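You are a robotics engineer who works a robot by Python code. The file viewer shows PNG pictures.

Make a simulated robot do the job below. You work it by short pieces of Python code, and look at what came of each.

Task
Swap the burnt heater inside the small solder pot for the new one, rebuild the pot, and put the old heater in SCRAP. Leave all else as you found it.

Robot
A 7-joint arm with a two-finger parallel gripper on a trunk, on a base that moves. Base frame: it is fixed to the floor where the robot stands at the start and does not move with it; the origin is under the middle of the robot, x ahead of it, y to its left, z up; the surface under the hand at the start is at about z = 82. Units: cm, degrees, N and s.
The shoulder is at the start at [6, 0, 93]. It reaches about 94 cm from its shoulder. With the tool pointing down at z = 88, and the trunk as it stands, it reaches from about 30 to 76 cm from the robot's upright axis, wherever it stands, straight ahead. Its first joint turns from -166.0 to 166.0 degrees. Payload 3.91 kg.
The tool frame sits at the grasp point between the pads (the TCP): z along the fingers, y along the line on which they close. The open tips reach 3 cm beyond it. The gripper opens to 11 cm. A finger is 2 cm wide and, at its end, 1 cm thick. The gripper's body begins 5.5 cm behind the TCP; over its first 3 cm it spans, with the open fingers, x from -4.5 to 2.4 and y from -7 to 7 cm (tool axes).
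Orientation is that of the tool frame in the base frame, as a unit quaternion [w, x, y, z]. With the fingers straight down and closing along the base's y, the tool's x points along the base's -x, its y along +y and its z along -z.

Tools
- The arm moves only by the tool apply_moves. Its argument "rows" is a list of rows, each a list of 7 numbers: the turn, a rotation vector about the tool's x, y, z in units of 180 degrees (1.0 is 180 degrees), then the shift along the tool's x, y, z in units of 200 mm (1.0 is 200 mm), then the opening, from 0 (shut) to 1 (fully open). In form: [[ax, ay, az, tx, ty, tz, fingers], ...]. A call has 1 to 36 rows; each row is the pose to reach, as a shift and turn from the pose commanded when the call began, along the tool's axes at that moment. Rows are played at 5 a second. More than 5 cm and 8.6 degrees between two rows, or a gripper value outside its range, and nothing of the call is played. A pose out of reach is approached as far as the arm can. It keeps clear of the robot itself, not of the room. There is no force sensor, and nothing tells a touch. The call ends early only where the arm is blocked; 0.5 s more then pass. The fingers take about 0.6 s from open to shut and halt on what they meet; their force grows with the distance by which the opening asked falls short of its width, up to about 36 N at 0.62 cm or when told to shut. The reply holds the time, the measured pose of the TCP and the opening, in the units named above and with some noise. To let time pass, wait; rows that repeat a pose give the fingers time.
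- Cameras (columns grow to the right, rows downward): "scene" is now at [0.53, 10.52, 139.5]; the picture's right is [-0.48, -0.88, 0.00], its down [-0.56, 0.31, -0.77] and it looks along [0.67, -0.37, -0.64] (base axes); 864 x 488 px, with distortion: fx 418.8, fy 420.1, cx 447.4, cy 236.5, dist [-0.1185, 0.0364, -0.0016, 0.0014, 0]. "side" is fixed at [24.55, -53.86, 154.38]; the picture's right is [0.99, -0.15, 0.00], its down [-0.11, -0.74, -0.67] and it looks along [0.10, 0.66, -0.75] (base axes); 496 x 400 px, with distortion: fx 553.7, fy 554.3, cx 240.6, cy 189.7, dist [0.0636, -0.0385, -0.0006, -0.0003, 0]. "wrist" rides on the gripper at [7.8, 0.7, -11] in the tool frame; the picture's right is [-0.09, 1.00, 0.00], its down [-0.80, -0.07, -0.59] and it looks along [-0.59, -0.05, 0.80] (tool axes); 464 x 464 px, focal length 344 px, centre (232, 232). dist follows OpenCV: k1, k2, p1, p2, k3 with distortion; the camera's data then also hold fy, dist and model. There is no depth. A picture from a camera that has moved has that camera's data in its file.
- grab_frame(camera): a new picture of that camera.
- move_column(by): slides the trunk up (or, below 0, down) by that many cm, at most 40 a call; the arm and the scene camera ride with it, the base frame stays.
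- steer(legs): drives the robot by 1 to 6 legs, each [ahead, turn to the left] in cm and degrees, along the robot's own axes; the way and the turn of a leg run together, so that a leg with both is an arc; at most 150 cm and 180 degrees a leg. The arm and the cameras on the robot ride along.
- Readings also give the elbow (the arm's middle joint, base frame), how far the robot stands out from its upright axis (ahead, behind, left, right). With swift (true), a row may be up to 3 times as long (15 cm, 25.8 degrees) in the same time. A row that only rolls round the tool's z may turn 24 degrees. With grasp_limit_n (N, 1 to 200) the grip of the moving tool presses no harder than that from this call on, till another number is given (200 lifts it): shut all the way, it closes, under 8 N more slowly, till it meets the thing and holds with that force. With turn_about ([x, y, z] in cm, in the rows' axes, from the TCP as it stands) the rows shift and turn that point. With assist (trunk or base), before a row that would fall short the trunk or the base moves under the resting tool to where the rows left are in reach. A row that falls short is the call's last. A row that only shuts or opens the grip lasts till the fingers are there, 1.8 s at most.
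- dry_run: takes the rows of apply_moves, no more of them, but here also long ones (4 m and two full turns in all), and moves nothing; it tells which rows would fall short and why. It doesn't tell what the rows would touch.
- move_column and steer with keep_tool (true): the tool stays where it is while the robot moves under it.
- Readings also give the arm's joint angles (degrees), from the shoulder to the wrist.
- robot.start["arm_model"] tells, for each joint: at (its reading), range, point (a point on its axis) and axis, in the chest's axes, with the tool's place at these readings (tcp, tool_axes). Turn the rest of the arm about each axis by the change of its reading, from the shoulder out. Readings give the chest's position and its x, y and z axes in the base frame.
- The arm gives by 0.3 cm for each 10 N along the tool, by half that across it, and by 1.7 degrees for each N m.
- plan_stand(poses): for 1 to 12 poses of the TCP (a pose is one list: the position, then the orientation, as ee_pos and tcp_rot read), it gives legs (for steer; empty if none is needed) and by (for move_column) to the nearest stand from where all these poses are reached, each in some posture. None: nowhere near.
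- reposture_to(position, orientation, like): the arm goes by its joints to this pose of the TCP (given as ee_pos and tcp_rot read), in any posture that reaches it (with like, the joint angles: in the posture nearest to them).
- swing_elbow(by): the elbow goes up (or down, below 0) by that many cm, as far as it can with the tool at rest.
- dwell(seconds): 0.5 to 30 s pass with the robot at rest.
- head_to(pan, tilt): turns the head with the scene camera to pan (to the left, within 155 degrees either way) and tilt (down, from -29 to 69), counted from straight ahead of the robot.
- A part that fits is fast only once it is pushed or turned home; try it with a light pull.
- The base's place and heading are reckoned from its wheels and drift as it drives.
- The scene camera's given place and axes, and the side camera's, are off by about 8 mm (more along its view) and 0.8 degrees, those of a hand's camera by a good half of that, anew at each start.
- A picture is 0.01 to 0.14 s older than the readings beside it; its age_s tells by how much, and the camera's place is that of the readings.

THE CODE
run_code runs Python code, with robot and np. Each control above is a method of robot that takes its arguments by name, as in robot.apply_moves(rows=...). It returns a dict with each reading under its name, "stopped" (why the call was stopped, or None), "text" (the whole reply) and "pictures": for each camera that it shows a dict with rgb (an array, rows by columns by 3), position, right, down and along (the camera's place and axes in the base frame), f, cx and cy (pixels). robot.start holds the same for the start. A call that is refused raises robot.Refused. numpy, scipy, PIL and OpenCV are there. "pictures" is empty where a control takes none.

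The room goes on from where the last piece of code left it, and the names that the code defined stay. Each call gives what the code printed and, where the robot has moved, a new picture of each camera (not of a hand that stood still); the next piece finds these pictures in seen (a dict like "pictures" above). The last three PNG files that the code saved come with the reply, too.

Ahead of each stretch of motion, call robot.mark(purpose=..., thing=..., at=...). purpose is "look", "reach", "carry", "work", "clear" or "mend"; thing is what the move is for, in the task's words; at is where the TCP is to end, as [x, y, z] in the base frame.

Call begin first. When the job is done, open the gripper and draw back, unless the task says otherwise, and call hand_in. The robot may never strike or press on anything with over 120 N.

Request:
begin()

```text
The code runs in /workdir/runs/start0.
t: 0.0
ee_pos: [42.18, -21.53, 102.07]
tcp_rot: [0.0, 0.0, 1.0, 0.0]
gripper_width: 11.02
joint angles: [39.2, 6.1, 9.3, 103.1, -1.0, 70.8, -29.7]
elbow: [12.32, -4.18, 130.16]
trunk travel left (down, up): [-37.5, 23.5]
robot x, y, heading: [-0.03, 0.03, -0.3]
stands out: [47.5, 25.0, 25.8, 28.5]
chest position: [0.01, -0.08, 93.02]
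chest axes: [[1.0, 0.0, 0.0], [0.0, 1.0, 0.0], [0.0, 0.0, 1.0]]
head pan, tilt: [-28.7, 39.7]
at 0 s; pictures: scene, wrist, side
```

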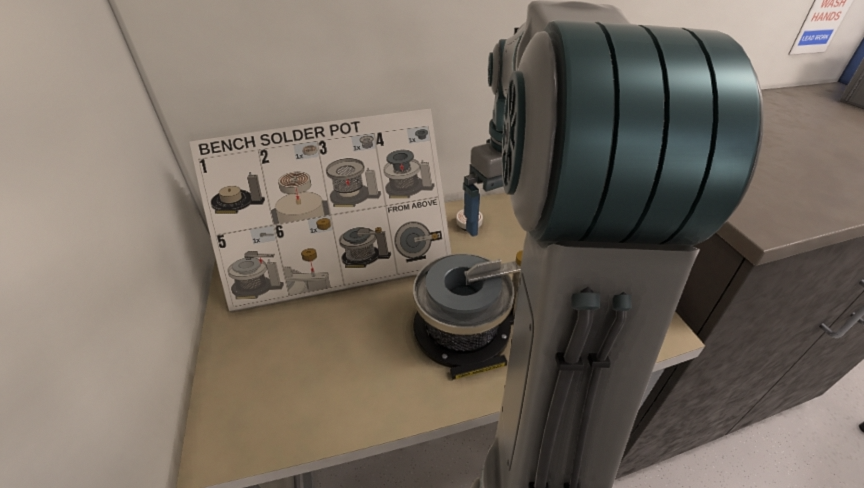

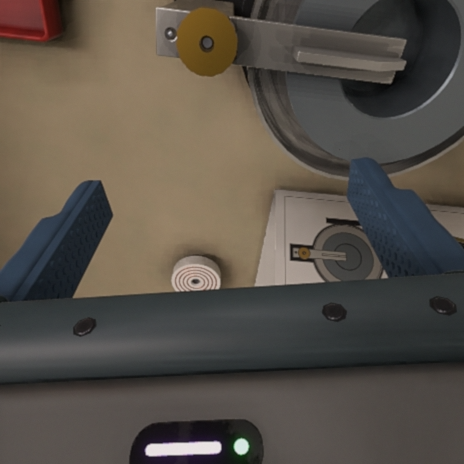

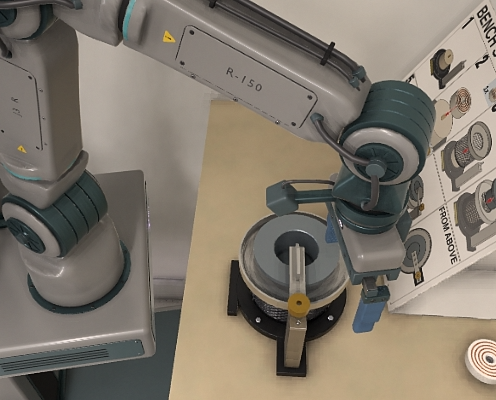

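```python
from PIL import Image
import cv2
print(robot.start.keys())
print(robot.start['arm_model'])
for k,v in robot.start['pictures'].items():
    print(k,{a:b for a,b in v.items() if a!='rgb'})
def crop(p,box,s,name):
    im=Image.fromarray(p['rgb'] if isinstance(p,dict) else p).crop(box)
    im=im.resize((int(im.width*s),int(im.height*s)),Image.LANCZOS); im.save(name)
P=robot.start['pictures']
crop(P['scene'],(180,100,470,320),5,'a.png')
crop(P['scene'],(400,190,560,400),5,'b.png')
crop(P['side'],(200,170,496,400),4,'c.png')
```

```text
dict_keys(['stopped', 'text', 't', 'ee_pos', 'tcp_rot', 'gripper_width', 'joint angles', 'elbow', 'trunk travel left (down, up)', 'robot x, y, heading', 'stands out', 'chest position', 'chest axes', 'head pan, tilt', 'pictures', 'arm_model'])
{'at': [39.24, 6.12, 9.29, 103.12, -1.04, 70.85, -29.66], 'range': [[-164.0, 164.0], [-84.0, 118.0], [-147.0, 147.0], [2.0, 147.0], [-164.0, 164.0], [-115.0, 115.0], [-172.0, 172.0]], 'point': [[6.0, 0.0, -15.99], [6.0, 0.0, 0.01], [6.94, -0.77, 11.34], [12.39, -4.44, 37.39], [22.63, -10.35, 37.29], [42.17, -21.47, 29.48], [42.17, -21.47, 22.48]], 'axis': [[0.0, 0.0, -1.0], [0.6326, 0.7745, 0.0], [0.0825, -0.0674, 0.9943], [0.5, 0.8659, 0.0172], [0.8209, -0.4675, -0.3281], [0.4949, 0.869, 0.0], [0.0, 0.0, -1.0]], 'slides': [False, False, False, False, False, False, False], 'tcp': [42.17, -21.47, 8.98], 'tool_axes': [[-1.0, 0.0, 0.0], [0.0, 1.0, 0.0], [0.0, 0.0, -1.0]]}
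scene {'position': array([  0.53,  10.52, 139.5 ]), 'right': array([-0.48  , -0.8772,  0.    ]), 'down': array([-0.5607,  0.3068, -0.7691]), 'along': array([ 0.6747, -0.3692, -0.6392]), 'f': 418.8, 'cx': 447.4, 'cy': 236.5, 'fy': 420.1, 'dist': array([-0.1185,  0.0364, -0.0016,  0.0014,  0.    ]), 'model': 'radial', 'age_s': 0.022}
wrist {'position': array([ 34.43, -20.73, 112.98]), 'right': array([ 8.810e-02,  9.961e-01, -7.000e-04]), 'down': array([ 0.802 , -0.0704,  0.5932]), 'along': array([ 0.5909, -0.0528, -0.805 ]), 'f': 343.8, 'cx': 232.0, 'cy': 232.0, 'age_s': 0.02}
side {'position': array([ 24.55, -53.86, 154.38]), 'right': array([ 0.9892, -0.1465,  0.    ]), 'down': array([-0.1092, -0.7373, -0.6666]), 'along': array([ 0.0976,  0.6595, -0.7454]), 'f': 553.7, 'cx': 240.6, 'cy': 189.7, 'fy': 554.3, 'dist': array([ 0.0636, -0.0385, -0.0006, -0.0003,  0.    ]), 'model': 'radial', 'age_s': 0.122}
at 0 s; pictures: a.png, b.png, c.png
```

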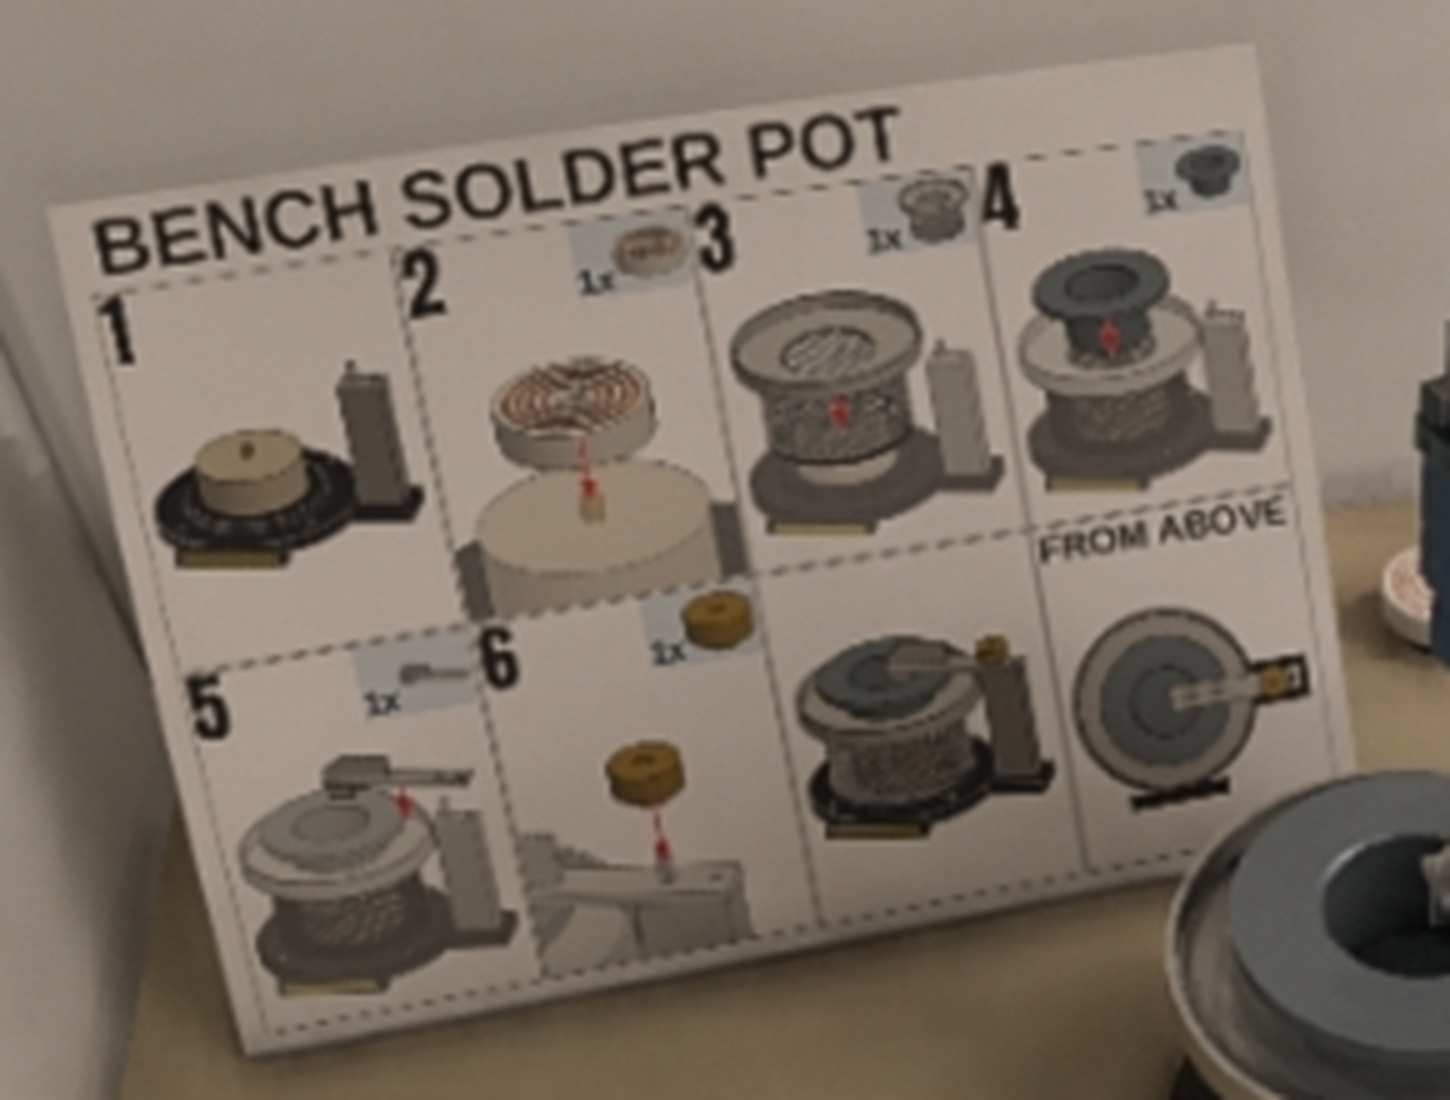

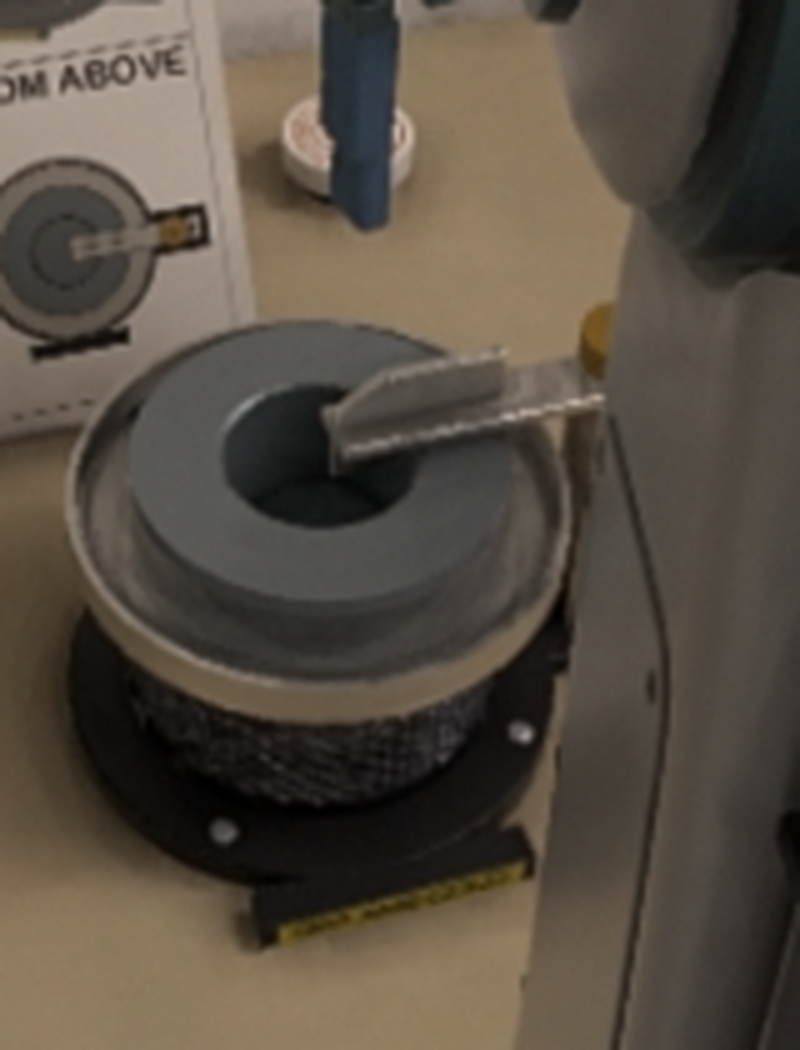

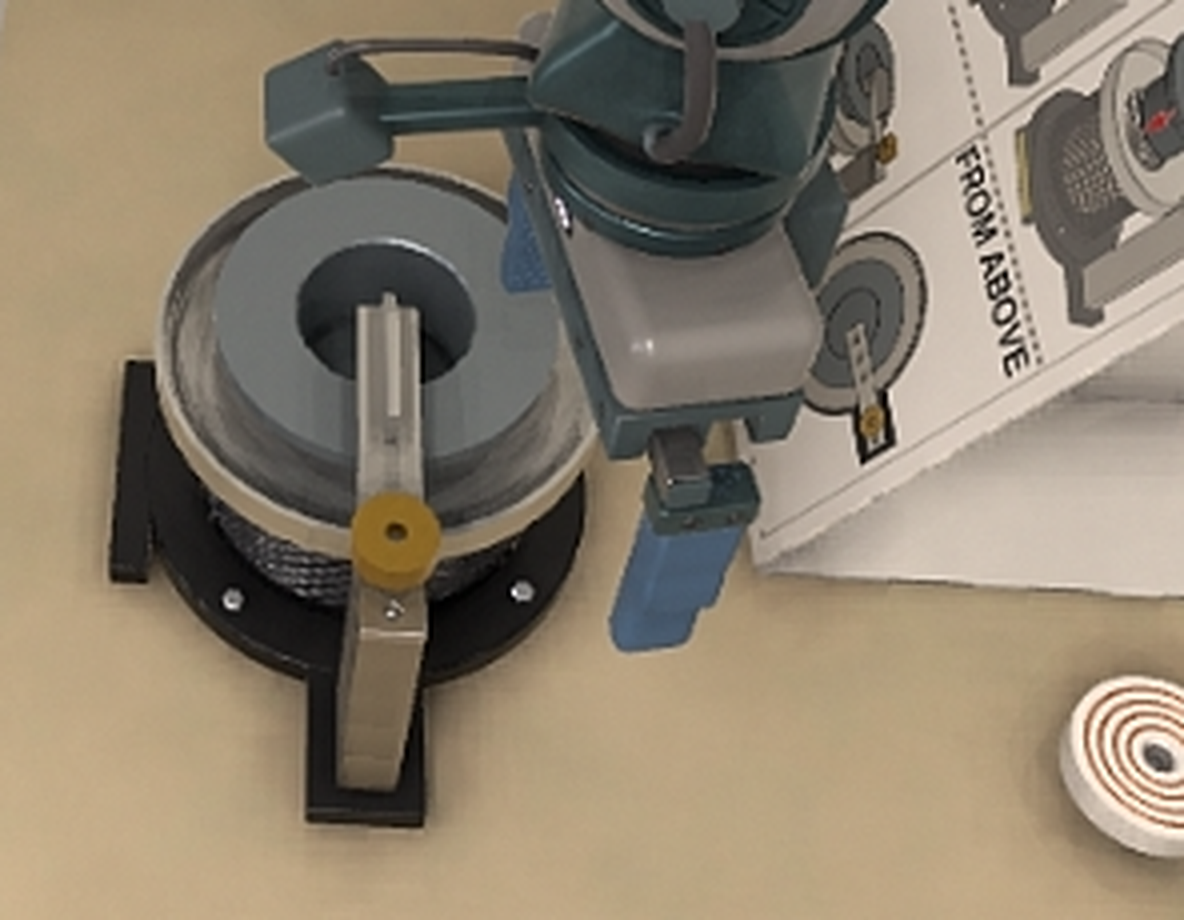

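```python
def grab(cam,n=1):
    ims=[]
    for i in range(n):
        r=robot.grab_frame(camera=cam); p=r['pictures'][cam]; ims.append(p['rgb'].astype(float))
    p=dict(p); p['rgb']=np.clip(np.mean(ims,0)+.5,0,255).astype(np.uint8); return p
S0=grab('scene',8); W0=grab('wrist',8); D0=grab('side',8)
print({k:v for k,v in robot.grab_frame(camera='side').items() if k!='pictures'})
crop(W0,(0,0,464,464),3,'a.png')
crop(S0,(260,130,350,310),8,'b.png')
crop(S0,(430,340,530,390),12,'c.png')
```

```text
{'stopped': None, 'text': 'taken', 'taken': ''}
at 0 s; pictures: a.png, b.png, c.png
```

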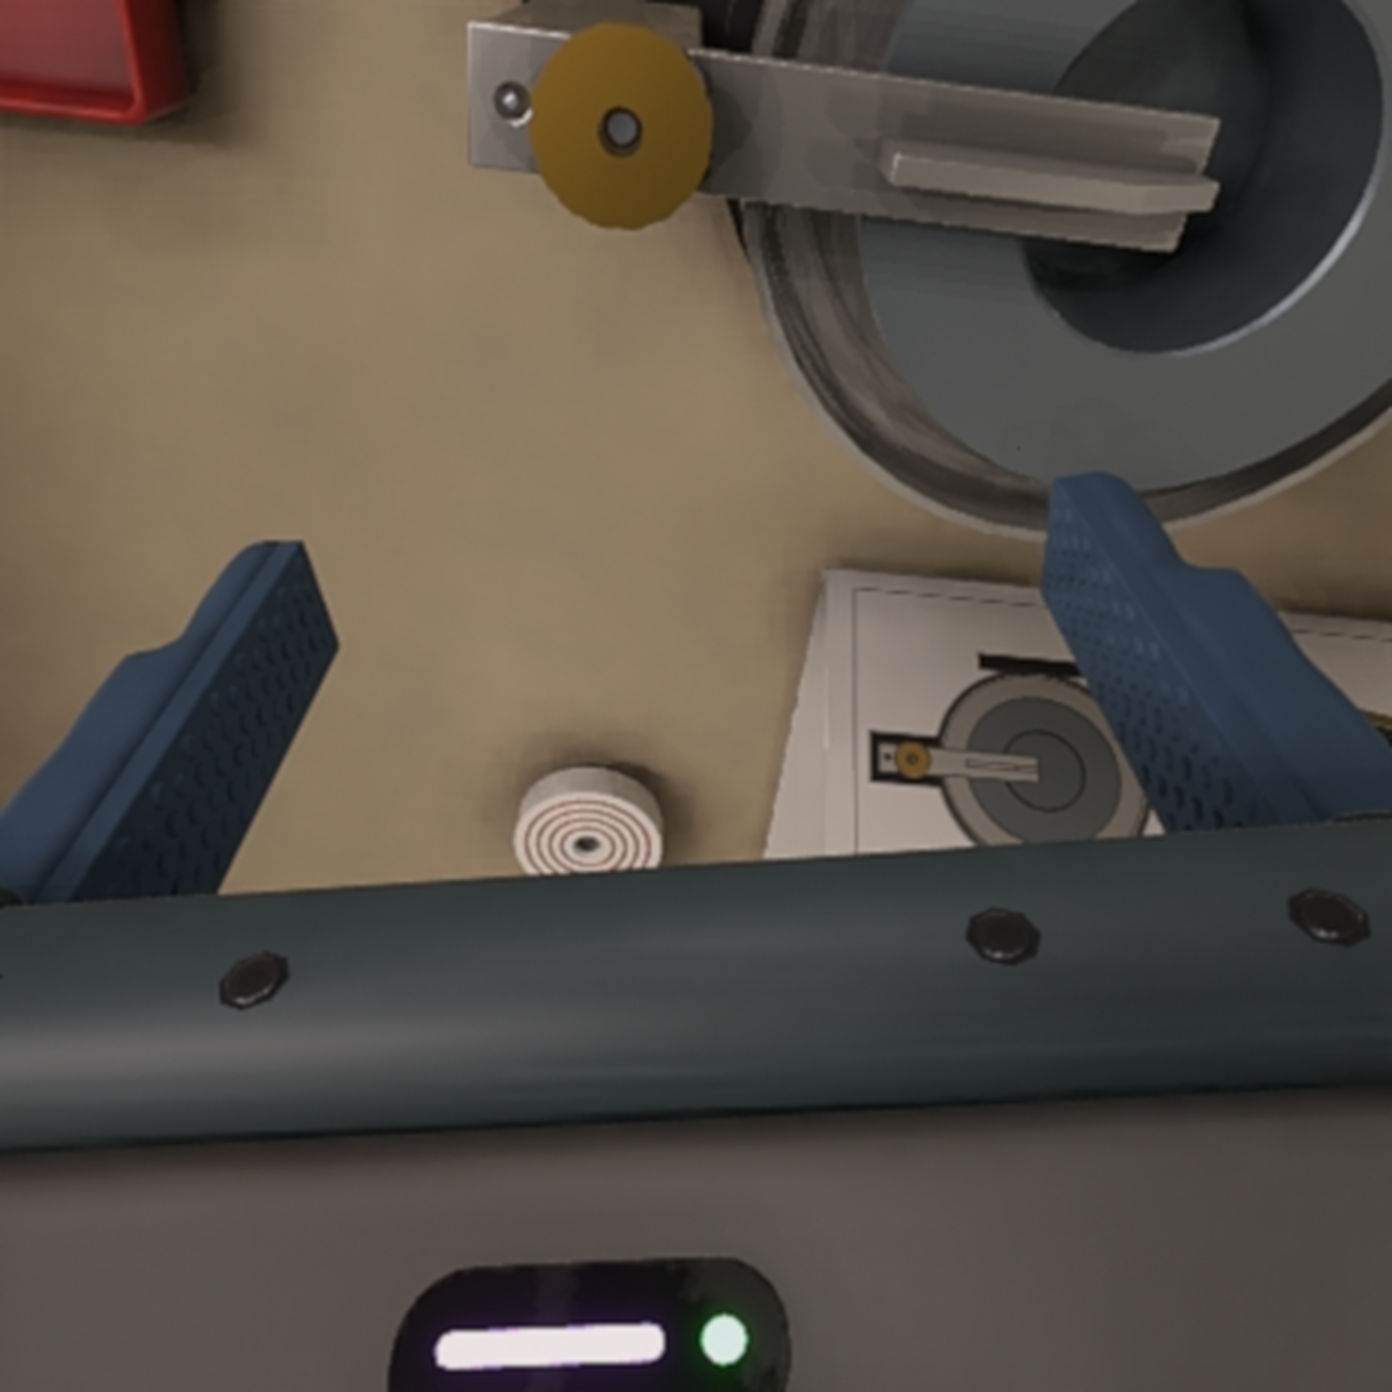

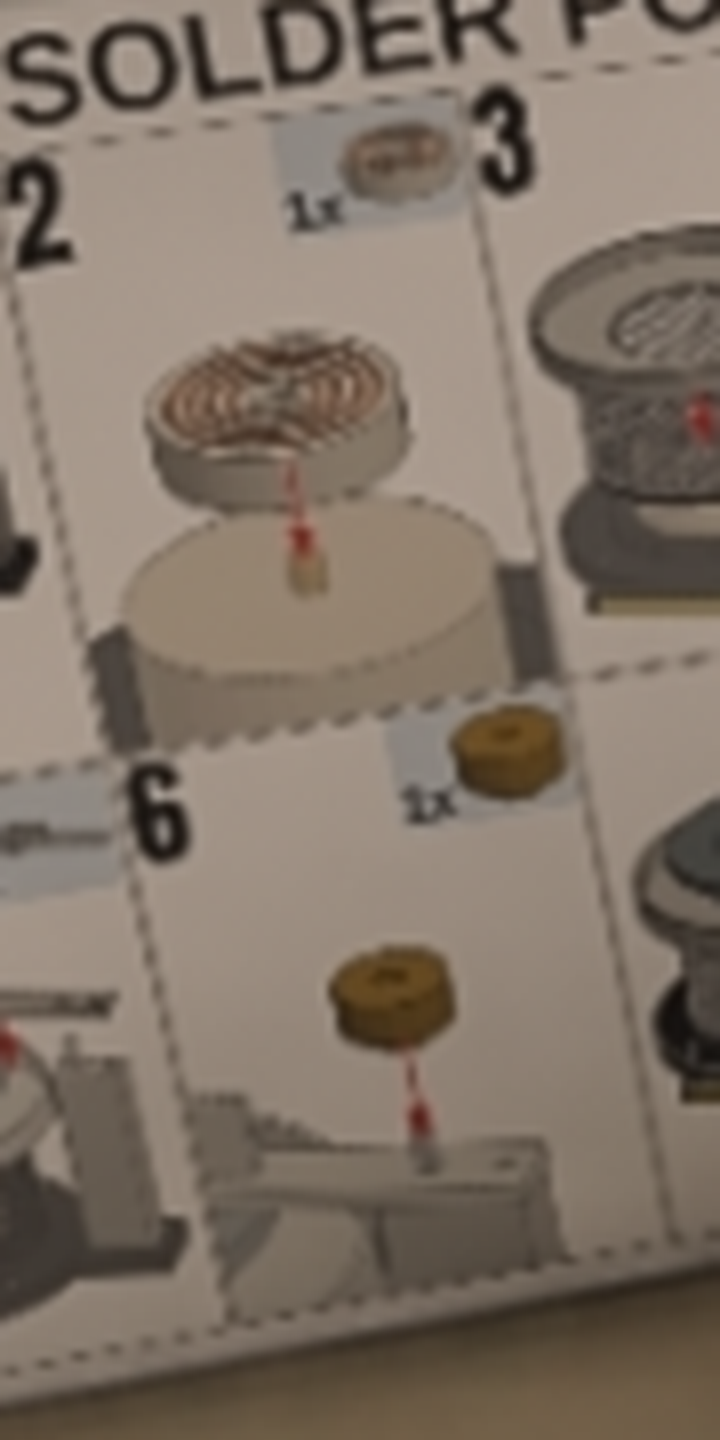

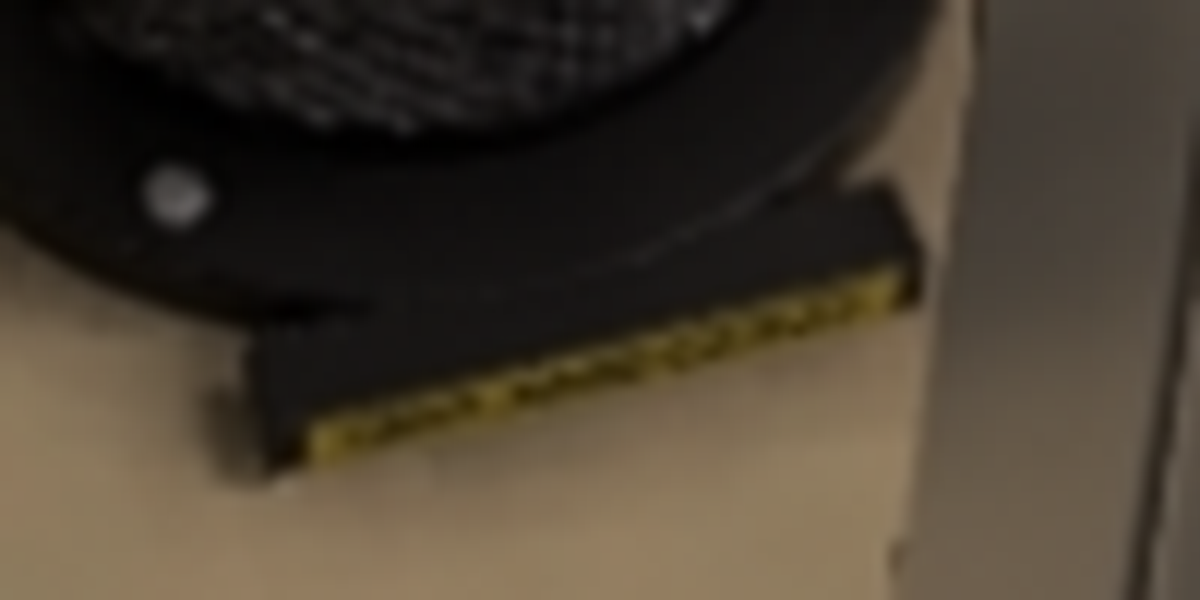

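```python
from scipy.spatial.transform import Rotation as Rot
from scipy.optimize import least_squares
def Kd(p):
    K=np.array([[p['f'],0,p['cx']],[0,p.get('fy',p['f']),p['cy']],[0,0,1.]]); d=np.array(p.get('dist',np.zeros(5)),float); return K,d
def Rc(p):
    M=np.array([p['right'],p['down'],p['along']],float); U,_,Vt=np.linalg.svd(M); return U@Vt
def ray(p,uv):
    K,d=Kd(p); q=cv2.undistortPointsIter(np.array([[uv]],float),K,d,None,None,(3,50,1e-9))[0,0]
    v=Rc(p).T@np.array([q[0],q[1],1]); return np.array(p['position'],float),v/np.linalg.norm(v)
def proj(p,X):
    K,d=Kd(p); X=np.atleast_2d(np.array(X,float)); Y=(X-p['position'])@Rc(p).T
    return cv2.projectPoints(Y,np.zeros(3),np.zeros(3),K,d)[0][:,0]
def atz(p,uv,z):
    o,v=ray(p,uv); return o+v*(z-o[2])/v[2]
def tri(*obs):
    A=np.zeros((3,3));b=np.zeros(3);rs=[]
    for p,uv in obs:
        o,v=ray(p,uv); M=np.eye(3)-np.outer(v,v); A+=M;b+=M@o; rs.append((o,M))
    X=np.linalg.solve(A,b); return X,[round(float(np.linalg.norm(M@(X-o))),2) for o,M in rs]
np.set_printoptions(precision=2,suppress=True,linewidth=160)
def sd(x,y): return (200+x/4-.5,170+y/4-.5)
def wr(x,y): return (x/3-.5,y/3-.5)
def sc(x,y): return (400+x/5-.5,190+y/5-.5)
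print('nut',tri((W0,wr(621,127)),(D0,sd(396,531))))
print('pin',tri((W0,wr(512,100)),(D0,sd(394,609))))
print('heater',tri((W0,wr(587,845)),(D0,sd(1158,758)),(S0,sc(347,135))))
print('arm tip near',tri((W0,wr(1219,120)),(D0,sd(358,306)),(S0,sc(341,452))))
print('arm tip far',tri((W0,wr(1174,250)),(D0,sd(418,308))))
print('fin back',tri((W0,wr(897,168)),(D0,sd(394,414)),(S0,sc(503,352))))
print('arm end near',tri((W0,wr(470,23)),(D0,sd(358,628))))
print('arm end far',tri((W0,wr(470,164)),(D0,sd(426,629))))
print('card corner',tri((W0,wr(826,571)),(D0,sd(755,567))))
print('screw',tri((S0,sc(521,732)),(D0,sd(233,599))))
print('bin corner',atz(W0,wr(137,122),85),atz(W0,wr(190,100),82))
for uv in [(178,488),(340,456),(500,418),(702,347),(676,312),(215,262),(229,311),(453,262),(190,141),(430,109)]:
    print(uv,atz(S0,uv,82))
for uv in [(170,399),(211,100),(495,318),(350,100)]:
    print(uv,atz(D0,uv,82))
```

```text
nut (array([ 36.22, -21.91,  97.53]), [0.13, 0.13])
pin (array([ 35.93, -23.54,  95.98]), [0.14, 0.14])
heater (array([ 60.39, -27.16,  86.32]), [0.19, 0.25, 0.21])
arm tip near (array([ 37.12, -12.83,  95.43]), [0.37, 0.36, 0.16])
arm tip far (array([ 38.39, -14.58,  98.05]), [0.02, 0.02])
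fin back (array([ 36.94, -18.12,  97.31]), [0.29, 0.24, 0.29])
arm end near (array([ 34.88, -23.94,  95.85]), [0.23, 0.23])
arm end far (array([ 36.69, -24.31,  96.04]), [0.13, 0.13])
card corner (array([ 50.58, -18.14,  85.06]), [0.12, 0.12])
screw (array([ 32.23, -16.84,  85.11]), [0.25, 0.25])
bin corner [ 36.78 -34.4   85.  ] [ 36.67 -34.28  82.  ]
(178, 488) [33.01 33.06 82.  ]
(340, 456) [27.54 12.33 82.  ]
(500, 418) [21.91 -9.77 82.  ]
(702, 347) [ 14.91 -46.4   82.  ]
(676, 312) [ 22.42 -48.83  82.  ]
(215, 262) [77.08 23.61 82.  ]
(229, 311) [61.72 22.52 82.  ]
(453, 262) [ 53.7  -19.85  82.  ]
(190, 141) [141.65  26.33  82.  ]
(430, 109) [124.05 -50.23  82.  ]
(170, 399) [ 19.58 -24.63  82.  ]
(211, 100) [31.64 35.39 82.  ]
(495, 318) [ 66.58 -19.64  82.  ]
(350, 100) [59.71 31.17 82.  ]
at 0 s; pictures: none, as the robot has not moved
```

```python
def q2R(q): return Rot.from_quat([q[1],q[2],q[3],q[0]]).as_matrix()
def R2q(R):
    q=Rot.from_matrix(R).as_quat(); return [q[3],q[0],q[1],q[2]]
p0=np.array(robot.start['ee_pos']);R0=q2R(robot.start['tcp_rot'])
print(robot.start['ee_pos'],robot.start['tcp_rot'])
print('cam in tool',R0.T@(W0['position']-p0)); print((Rc(W0)@R0).round(4).tolist())
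for sx in (1,-1):
  for sy in (1,-1):
    print(sx,sy,proj(W0,p0+R0@np.array([sx,5.51*sy,3])))
def grid(p,box,s,name,step=10,marks=None,gain=1.0):
    a=p['rgb'] if isinstance(p,dict) else p
    x0,y0,x1,y1=box
    im=cv2.resize(np.clip(a[y0:y1,x0:x1]*gain,0,255).astype(np.uint8),None,fx=s,fy=s,interpolation=cv2.INTER_CUBIC).copy()
    f=lambda u,v:((u-x0+.5)*s-.5,(v-y0+.5)*s-.5)
    if step:
        for u in range((x0//step+1)*step,x1,step):
            X=int(round(f(u,0)[0])); cv2.line(im,(X,0),(X,8),(255,255,0),1); cv2.putText(im,str(u),(X-12,20),0,.4,(255,255,0),1)
        for v in range((y0//step+1)*step,y1,step):
            Y=int(round(f(0,v)[1])); cv2.line(im,(0,Y),(8,Y),(255,255,0),1); cv2.putText(im,str(v),(10,Y+4),0,.4,(255,255,0),1)
    if marks is not None:
        cols=[(0,255,0),(255,0,0),(0,255,255),(255,0,255),(255,255,0),(0,128,255),(255,128,0)]
        for i,m in enumerate(marks):
            for u,v in np.atleast_2d(m):
                X,Y=f(u,v)
                if abs(X)<1e4 and abs(Y)<1e4: cv2.circle(im,(int(round(X)),int(round(Y))),1,cols[i%7],-1)
    Image.fromarray(im).save(name)
grid(D0,(220,200,360,385),7,'a.png',gain=1.2)
grid(S0,(405,240,535,390),8,'b.png',gain=1.6)
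grid(W0,(140,0,464,190),4,'c.png',gain=1.4)
```

```text
[42.18, -21.53, 102.07] [0.0, 0.0, 1.0, 0.0]
cam in tool [  7.75   0.8  -10.91]
[[-0.088, 0.9961, 0.0007], [-0.8019, -0.0705, -0.5932], [-0.5909, -0.0528, 0.805]]
1 1 [[353.89 159.03]]
1 -1 [[106.15 178.97]]
-1 1 [[348.71 198.59]]
-1 -1 [[118.68 215.74]]
at 0 s; pictures: a.png, b.png, c.png
```

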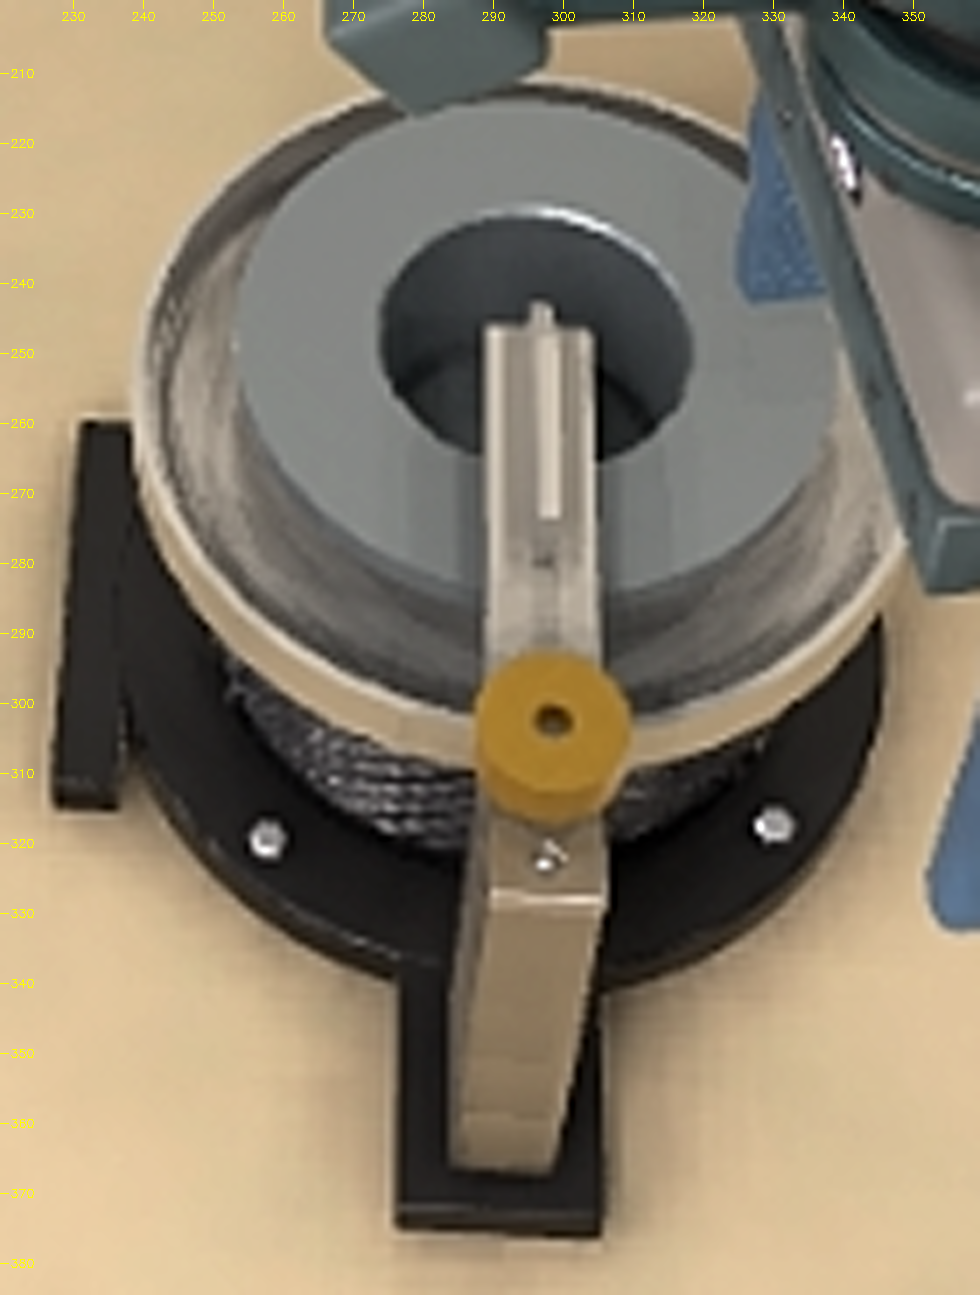

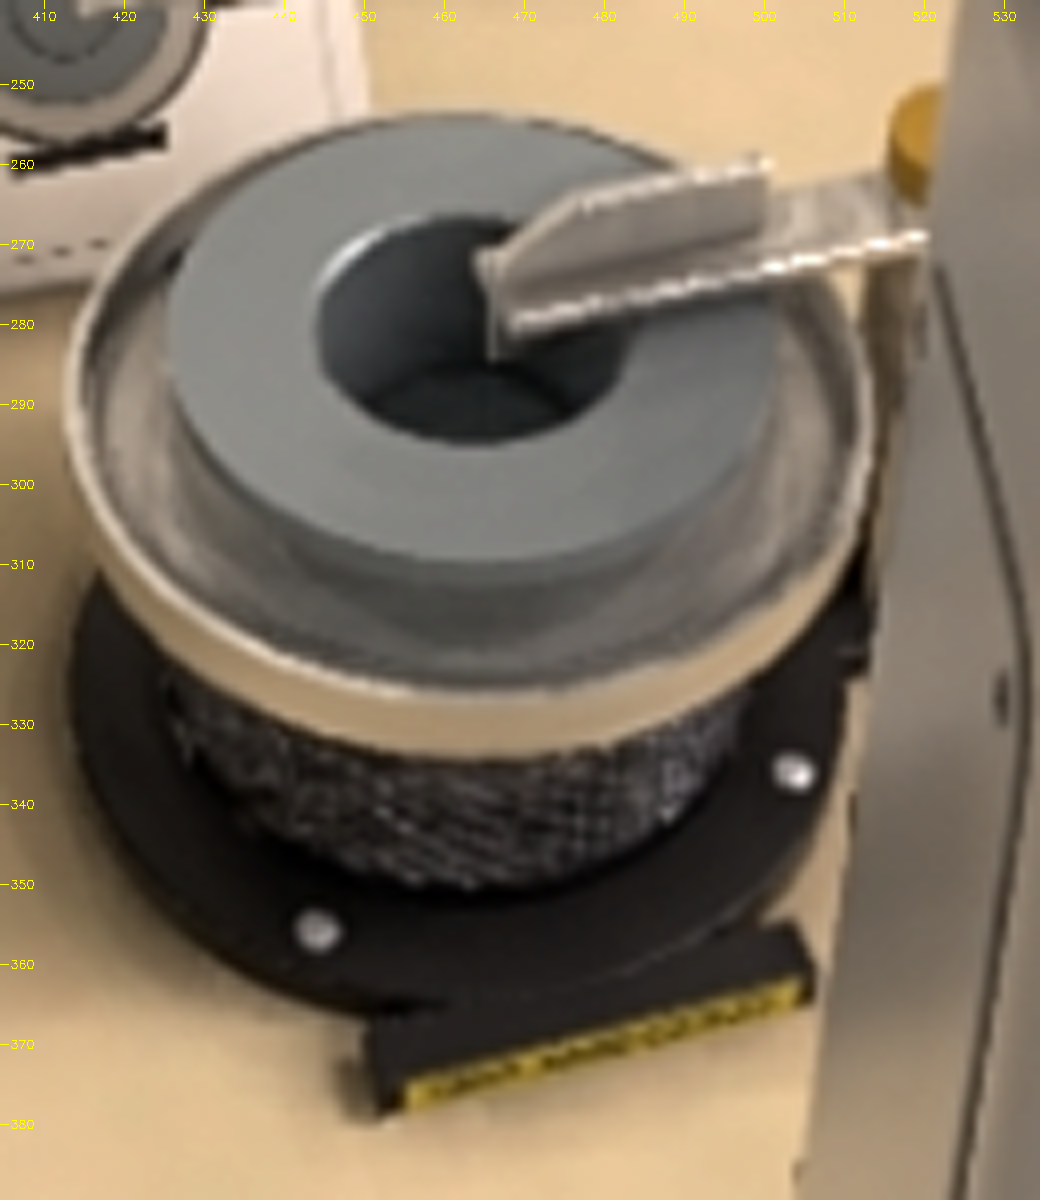

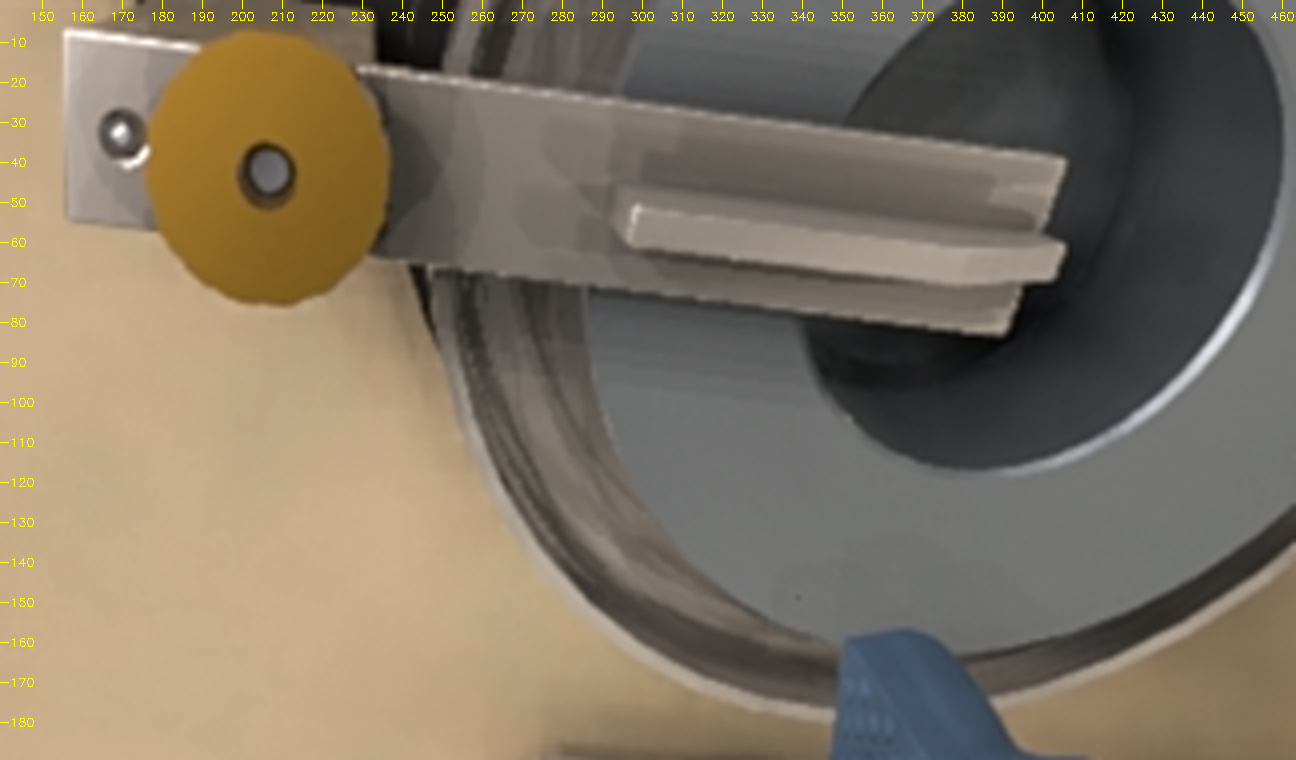

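```python
def g(box,s): return lambda x,y:(box[0]+(x+.5)/s-.5,box[1]+(y+.5)/s-.5)
gd=g((220,200),7); gs=g((405,240),8); gw=g((140,0),4)
def circ(c,r,n=120,a0=0,a1=360):
    t=np.radians(np.linspace(a0,a1,n)); return np.c_[c[0]+r*np.cos(t),c[1]+r*np.sin(t),np.full(n,c[2])]
def fitc(obs,x0):
    def res(x):
        return [np.hypot(*(atz(p,uv,x[2])[:2]-x[:2]))-x[3] for p,l in obs for uv in l]
    r=least_squares(res,x0); return r.x, float(np.std(r.fun).round(3))
bore=[(D0,[gd(*a) for a in [(380,340),(440,240),(530,213),(640,250),(693,350),(650,435),(440,440)]]),
      (S0,[gs(*a) for a in [(317,330),(370,245),(470,215),(630,335),(560,425),(470,446),(370,415)]]),
      (W0,[gw(*a) for a in [(1283,150),(1240,300),(1130,420),(990,470),(870,440),(808,350),(1255,20)]])]
fl=[(D0,[gd(*a) for a in [(234,340),(300,190),(530,97),(700,160),(838,370),(760,520),(330,520)]]),
      (S0,[gs(*a) for a in [(166,330),(250,175),(460,116),(650,160),(775,340),(680,500),(470,562),(260,495)]]),
      (W0,[gw(*a) for a in [(585,320),(620,470),(720,590),(820,642),(1000,652),(1170,595),(1290,508),(620,80)]])]
rim=[(D0,[gd(*a) for a in [(133,380),(200,200),(350,100),(530,78),(700,128),(230,610),(400,712),(700,700)]]),
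      (S0,[gs(*a) for a in [(63,390),(130,235),(875,410),(800,575),(660,668),(480,700),(280,660),(130,545)]]),
      (W0,[gw(*a) for a in [(435,300),(470,450),(560,600),(700,692),(820,720),(1050,700),(1200,630),(1290,567)]])]
for n,o,r in (('bore',bore,2.6),('fl',fl,5),('rim',rim,6.5)):
    print(n,fitc(o,[38,-12,95,r]),fitc(o[:2],[38,-12,95,r]),fitc(o[1:],[38,-12,95,r]))
print(fitc([(D0,[gd(*a) for a in [(476,720),(553,652),(631,720)]]),(W0,[gw(*a) for a in [(145,170),(265,30),(390,170),(270,306)]])],[36,-22,97,1.3]))
print(tri((S0,gs(815,1000)),(D0,gd(53,808))), tri((S0,gs(365,1025)),(D0,gd(125,423))))
```

```text
bore (array([ 38.09, -12.65,  94.48,   2.95]), 0.27) (array([ 37.91, -12.46,  94.7 ,   2.95]), 0.178) (array([ 38.24, -12.86,  94.11,   2.97]), 0.06)
fl (array([ 37.96, -12.59,  94.7 ,   5.73]), 0.189) (array([ 37.9 , -12.45,  94.81,   5.68]), 0.145) (array([ 38.16, -12.75,  94.34,   5.73]), 0.068)
rim (array([ 37.83, -12.59,  93.42,   7.6 ]), 0.178) (array([ 37.73, -12.44,  93.44,   7.52]), 0.12) (array([ 38.07, -12.75,  92.95,   7.65]), 0.068)
(array([ 36.25, -21.91,  97.55,   1.24]), 0.119)
(array([ 28.23, -14.81,  83.78]), [0.21, 0.21]) (array([31.03, -6.59, 85.13]), [0.05, 0.05])
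at 0 s; pictures: none, as the robot has not moved
```

```python
from scipy.spatial.transform import Slerp
D_=np.diag([-1.,1,-1])
def Ry(psi): return Rot.from_euler('z',psi,degrees=True).as_matrix()@D_
class St: pass
st=St(); st.p=np.array([42.18,-21.52,102.04]); st.R=Ry(0); st.g=1.0; st.log=[]
def torows(poses):
    rows=[]
    for p,R,gp in poses:
        rv=Rot.from_matrix(st.R.T@R).as_rotvec()/np.pi; t=st.R.T@(np.array(p)-st.p)/20
        rows.append([*map(float,rv),*map(float,t),float(np.clip(gp,0,1))])
    return rows
def path(wps,v=3.5,w=7.5,blend=2.0,ease=True):
    # wps: list of (p, R or None, opening cm or None[, step cm]); rounded corners, eased ends
    P=[st.p.copy()];Rs=[st.R.copy()];G=[st.g];V=[]
    for wp in wps:
        P.append(np.array(wp[0],float)); Rs.append(Rs[-1] if wp[1] is None else wp[1]); G.append(G[-1] if wp[2] is None else wp[2]/11.); V.append(wp[3] if len(wp)>3 else v)
    T=[0]
    for i in range(len(wps)):
        a=np.degrees(Rot.from_matrix(Rs[i].T@Rs[i+1]).magnitude())
        T.append(T[-1]+max(np.linalg.norm(P[i+1]-P[i])/V[i],a/w,0.3))
    T=np.array(T);P=np.array(P);sl=Slerp(T,Rot.from_matrix(np.array(Rs)))
    tot=T[-1]; ta=min(1.5,tot/2) if ease else 0
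    n=int(np.ceil(tot+ta)); out=[]
    for k in range(1,n+1):
        u=k/n*(tot+ta)
        if ta>0 and u<ta: s=u*u/(2*ta)
        elif ta>0 and u>tot: s=tot-(tot+ta-u)**2/(2*ta)
        else: s=u-ta/2
        s=min(max(s,0),tot); h=min(blend*0.25,s,tot-s)
        ss=np.linspace(s-h,s+h,9)
        p=np.array([np.interp(ss,T,P[:,j]).mean() for j in range(3)])
        out.append((p,sl([s]).as_matrix()[0],float(np.interp(s,T,G))))
    out[-1]=(P[-1],Rs[-1],G[-1]); return out
def play(poses,**kw):
    r=robot.apply_moves(rows=torows(poses),**kw)
    st.p,st.R,st.g=np.array(poses[-1][0],float),poses[-1][1],poses[-1][2]
    rep(r); return r
def rep(r):
    st.r=r; e=np.array(r['ee_pos'])-st.p; a=np.degrees(Rot.from_matrix(q2R(r['tcp_rot'])@st.R.T).as_rotvec())
    st.log.append((st.p.copy(),st.R.copy(),np.array(r['ee_pos']),q2R(r['tcp_rot']),r['gripper_width']))
    print('t',r['t'],'cmd',st.p,'err',e,'rot',a,'w',r['gripper_width'],'stop',r['stopped'],'J',r['joint angles'],'chest',r['chest position'])
    if r['stopped']: print(r['text'])
def go(wps,v=3.5,w=7.5,blend=2.0,**kw): return play(path(wps,v,w,blend),**kw)
def dry(poses):
    print(robot.dry_run(rows=torows(poses))['text'])
views={}
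def snap(name,n=4,cams=('wrist','side','scene')):
    d={c:grab(c,n) for c in cams}; d['p']=st.p.copy(); d['R']=st.R.copy(); d['pm']=np.array(st.r['ee_pos']); d['Rm']=q2R(st.r['tcp_rot']); d['w']=st.r['gripper_width']; views[name]=d; return d
views['0']=dict(wrist=W0,side=D0,scene=S0,p=st.p.copy(),R=st.R.copy(),pm=p0,Rm=R0,w=11.02)
PSI=78.7
ps=path([([36.25,-21.95,102.6],Ry(PSI),5.0)])
dry(ps)
robot.mark(purpose='reach',thing='brass thumb nut of the solder pot',at=[36.25,-21.95,102.6])
r=play(ps); print(r['text'])
V=snap('1'); grid(V['wrist'],(0,0,464,330),3,'a.png',step=20,gain=1.3)
```

```text
every row is in reach
t 3.1 cmd [ 36.25 -21.95 102.6 ] err [-0.07  0.   -0.07] rot [ 0.23 -0.1   0.02] w 5.02 stop None J [43.2, -1.1, 7.0, 110.5, 0.4, 70.6, -115.0] chest [0.01, -0.08, 93.02]
t: 3.1
ee_pos: [36.18, -21.95, 102.53]
tcp_rot: [0.002, -0.634, 0.773, 0.001]
gripper_width: 5.02
joint angles: [43.2, -1.1, 7.0, 110.5, 0.4, 70.6, -115.0]
elbow: [8.5, -1.46, 131.2]
joints allow a turn about the tool's z of: [280.0, -50.0]
trunk travel left (down, up): [-37.5, 23.5]
robot x, y, heading: [-0.03, 0.03, -0.3]
stands out: [42.2, 25.0, 25.8, 32.1]
chest position: [0.01, -0.08, 93.02]
chest axes: [[1.0, 0.0, 0.0], [0.0, 1.0, 0.0], [0.0, 0.0, 1.0]]
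head pan, tilt: [-28.7, 39.7]
at 3 s; pictures: scene, wrist, side, a.png
```

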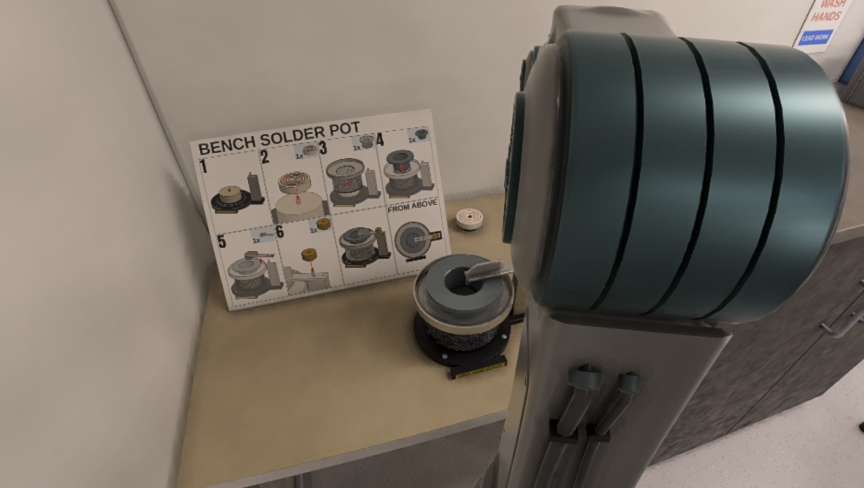

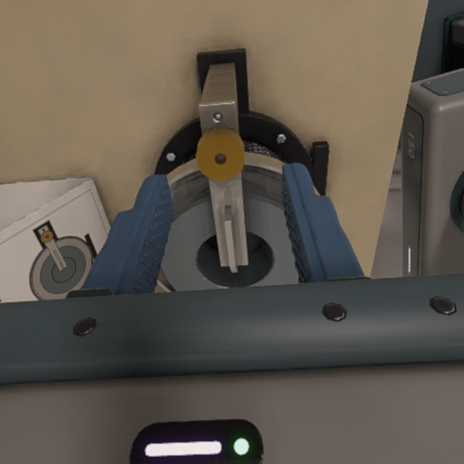

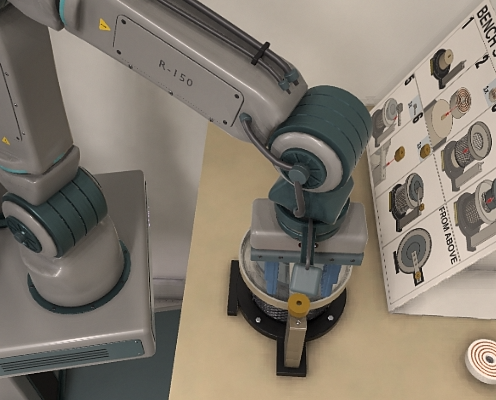

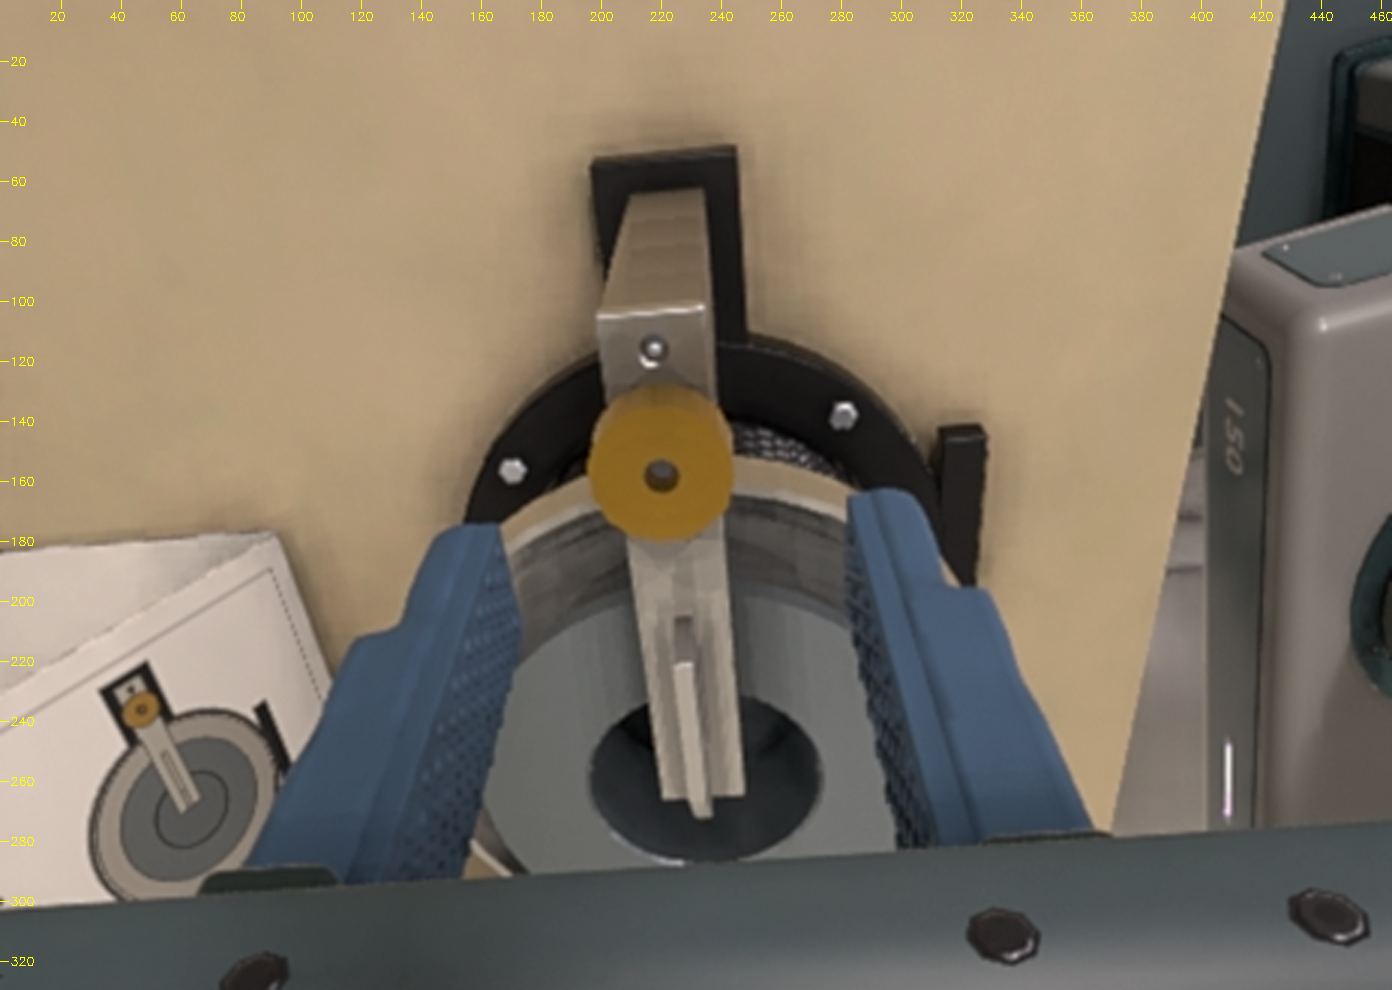

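```python
W1=V['wrist']
grid(W1,(150,40,340,220),7,'a.png',gain=1.4)
grid(W1,(20,170,310,300),5,'b.png',gain=1.4)
grid(W0,(70,150,400,300),4,'c.png',gain=1.5)
```

```text
at 3 s; pictures: a.png, b.png, c.png
```

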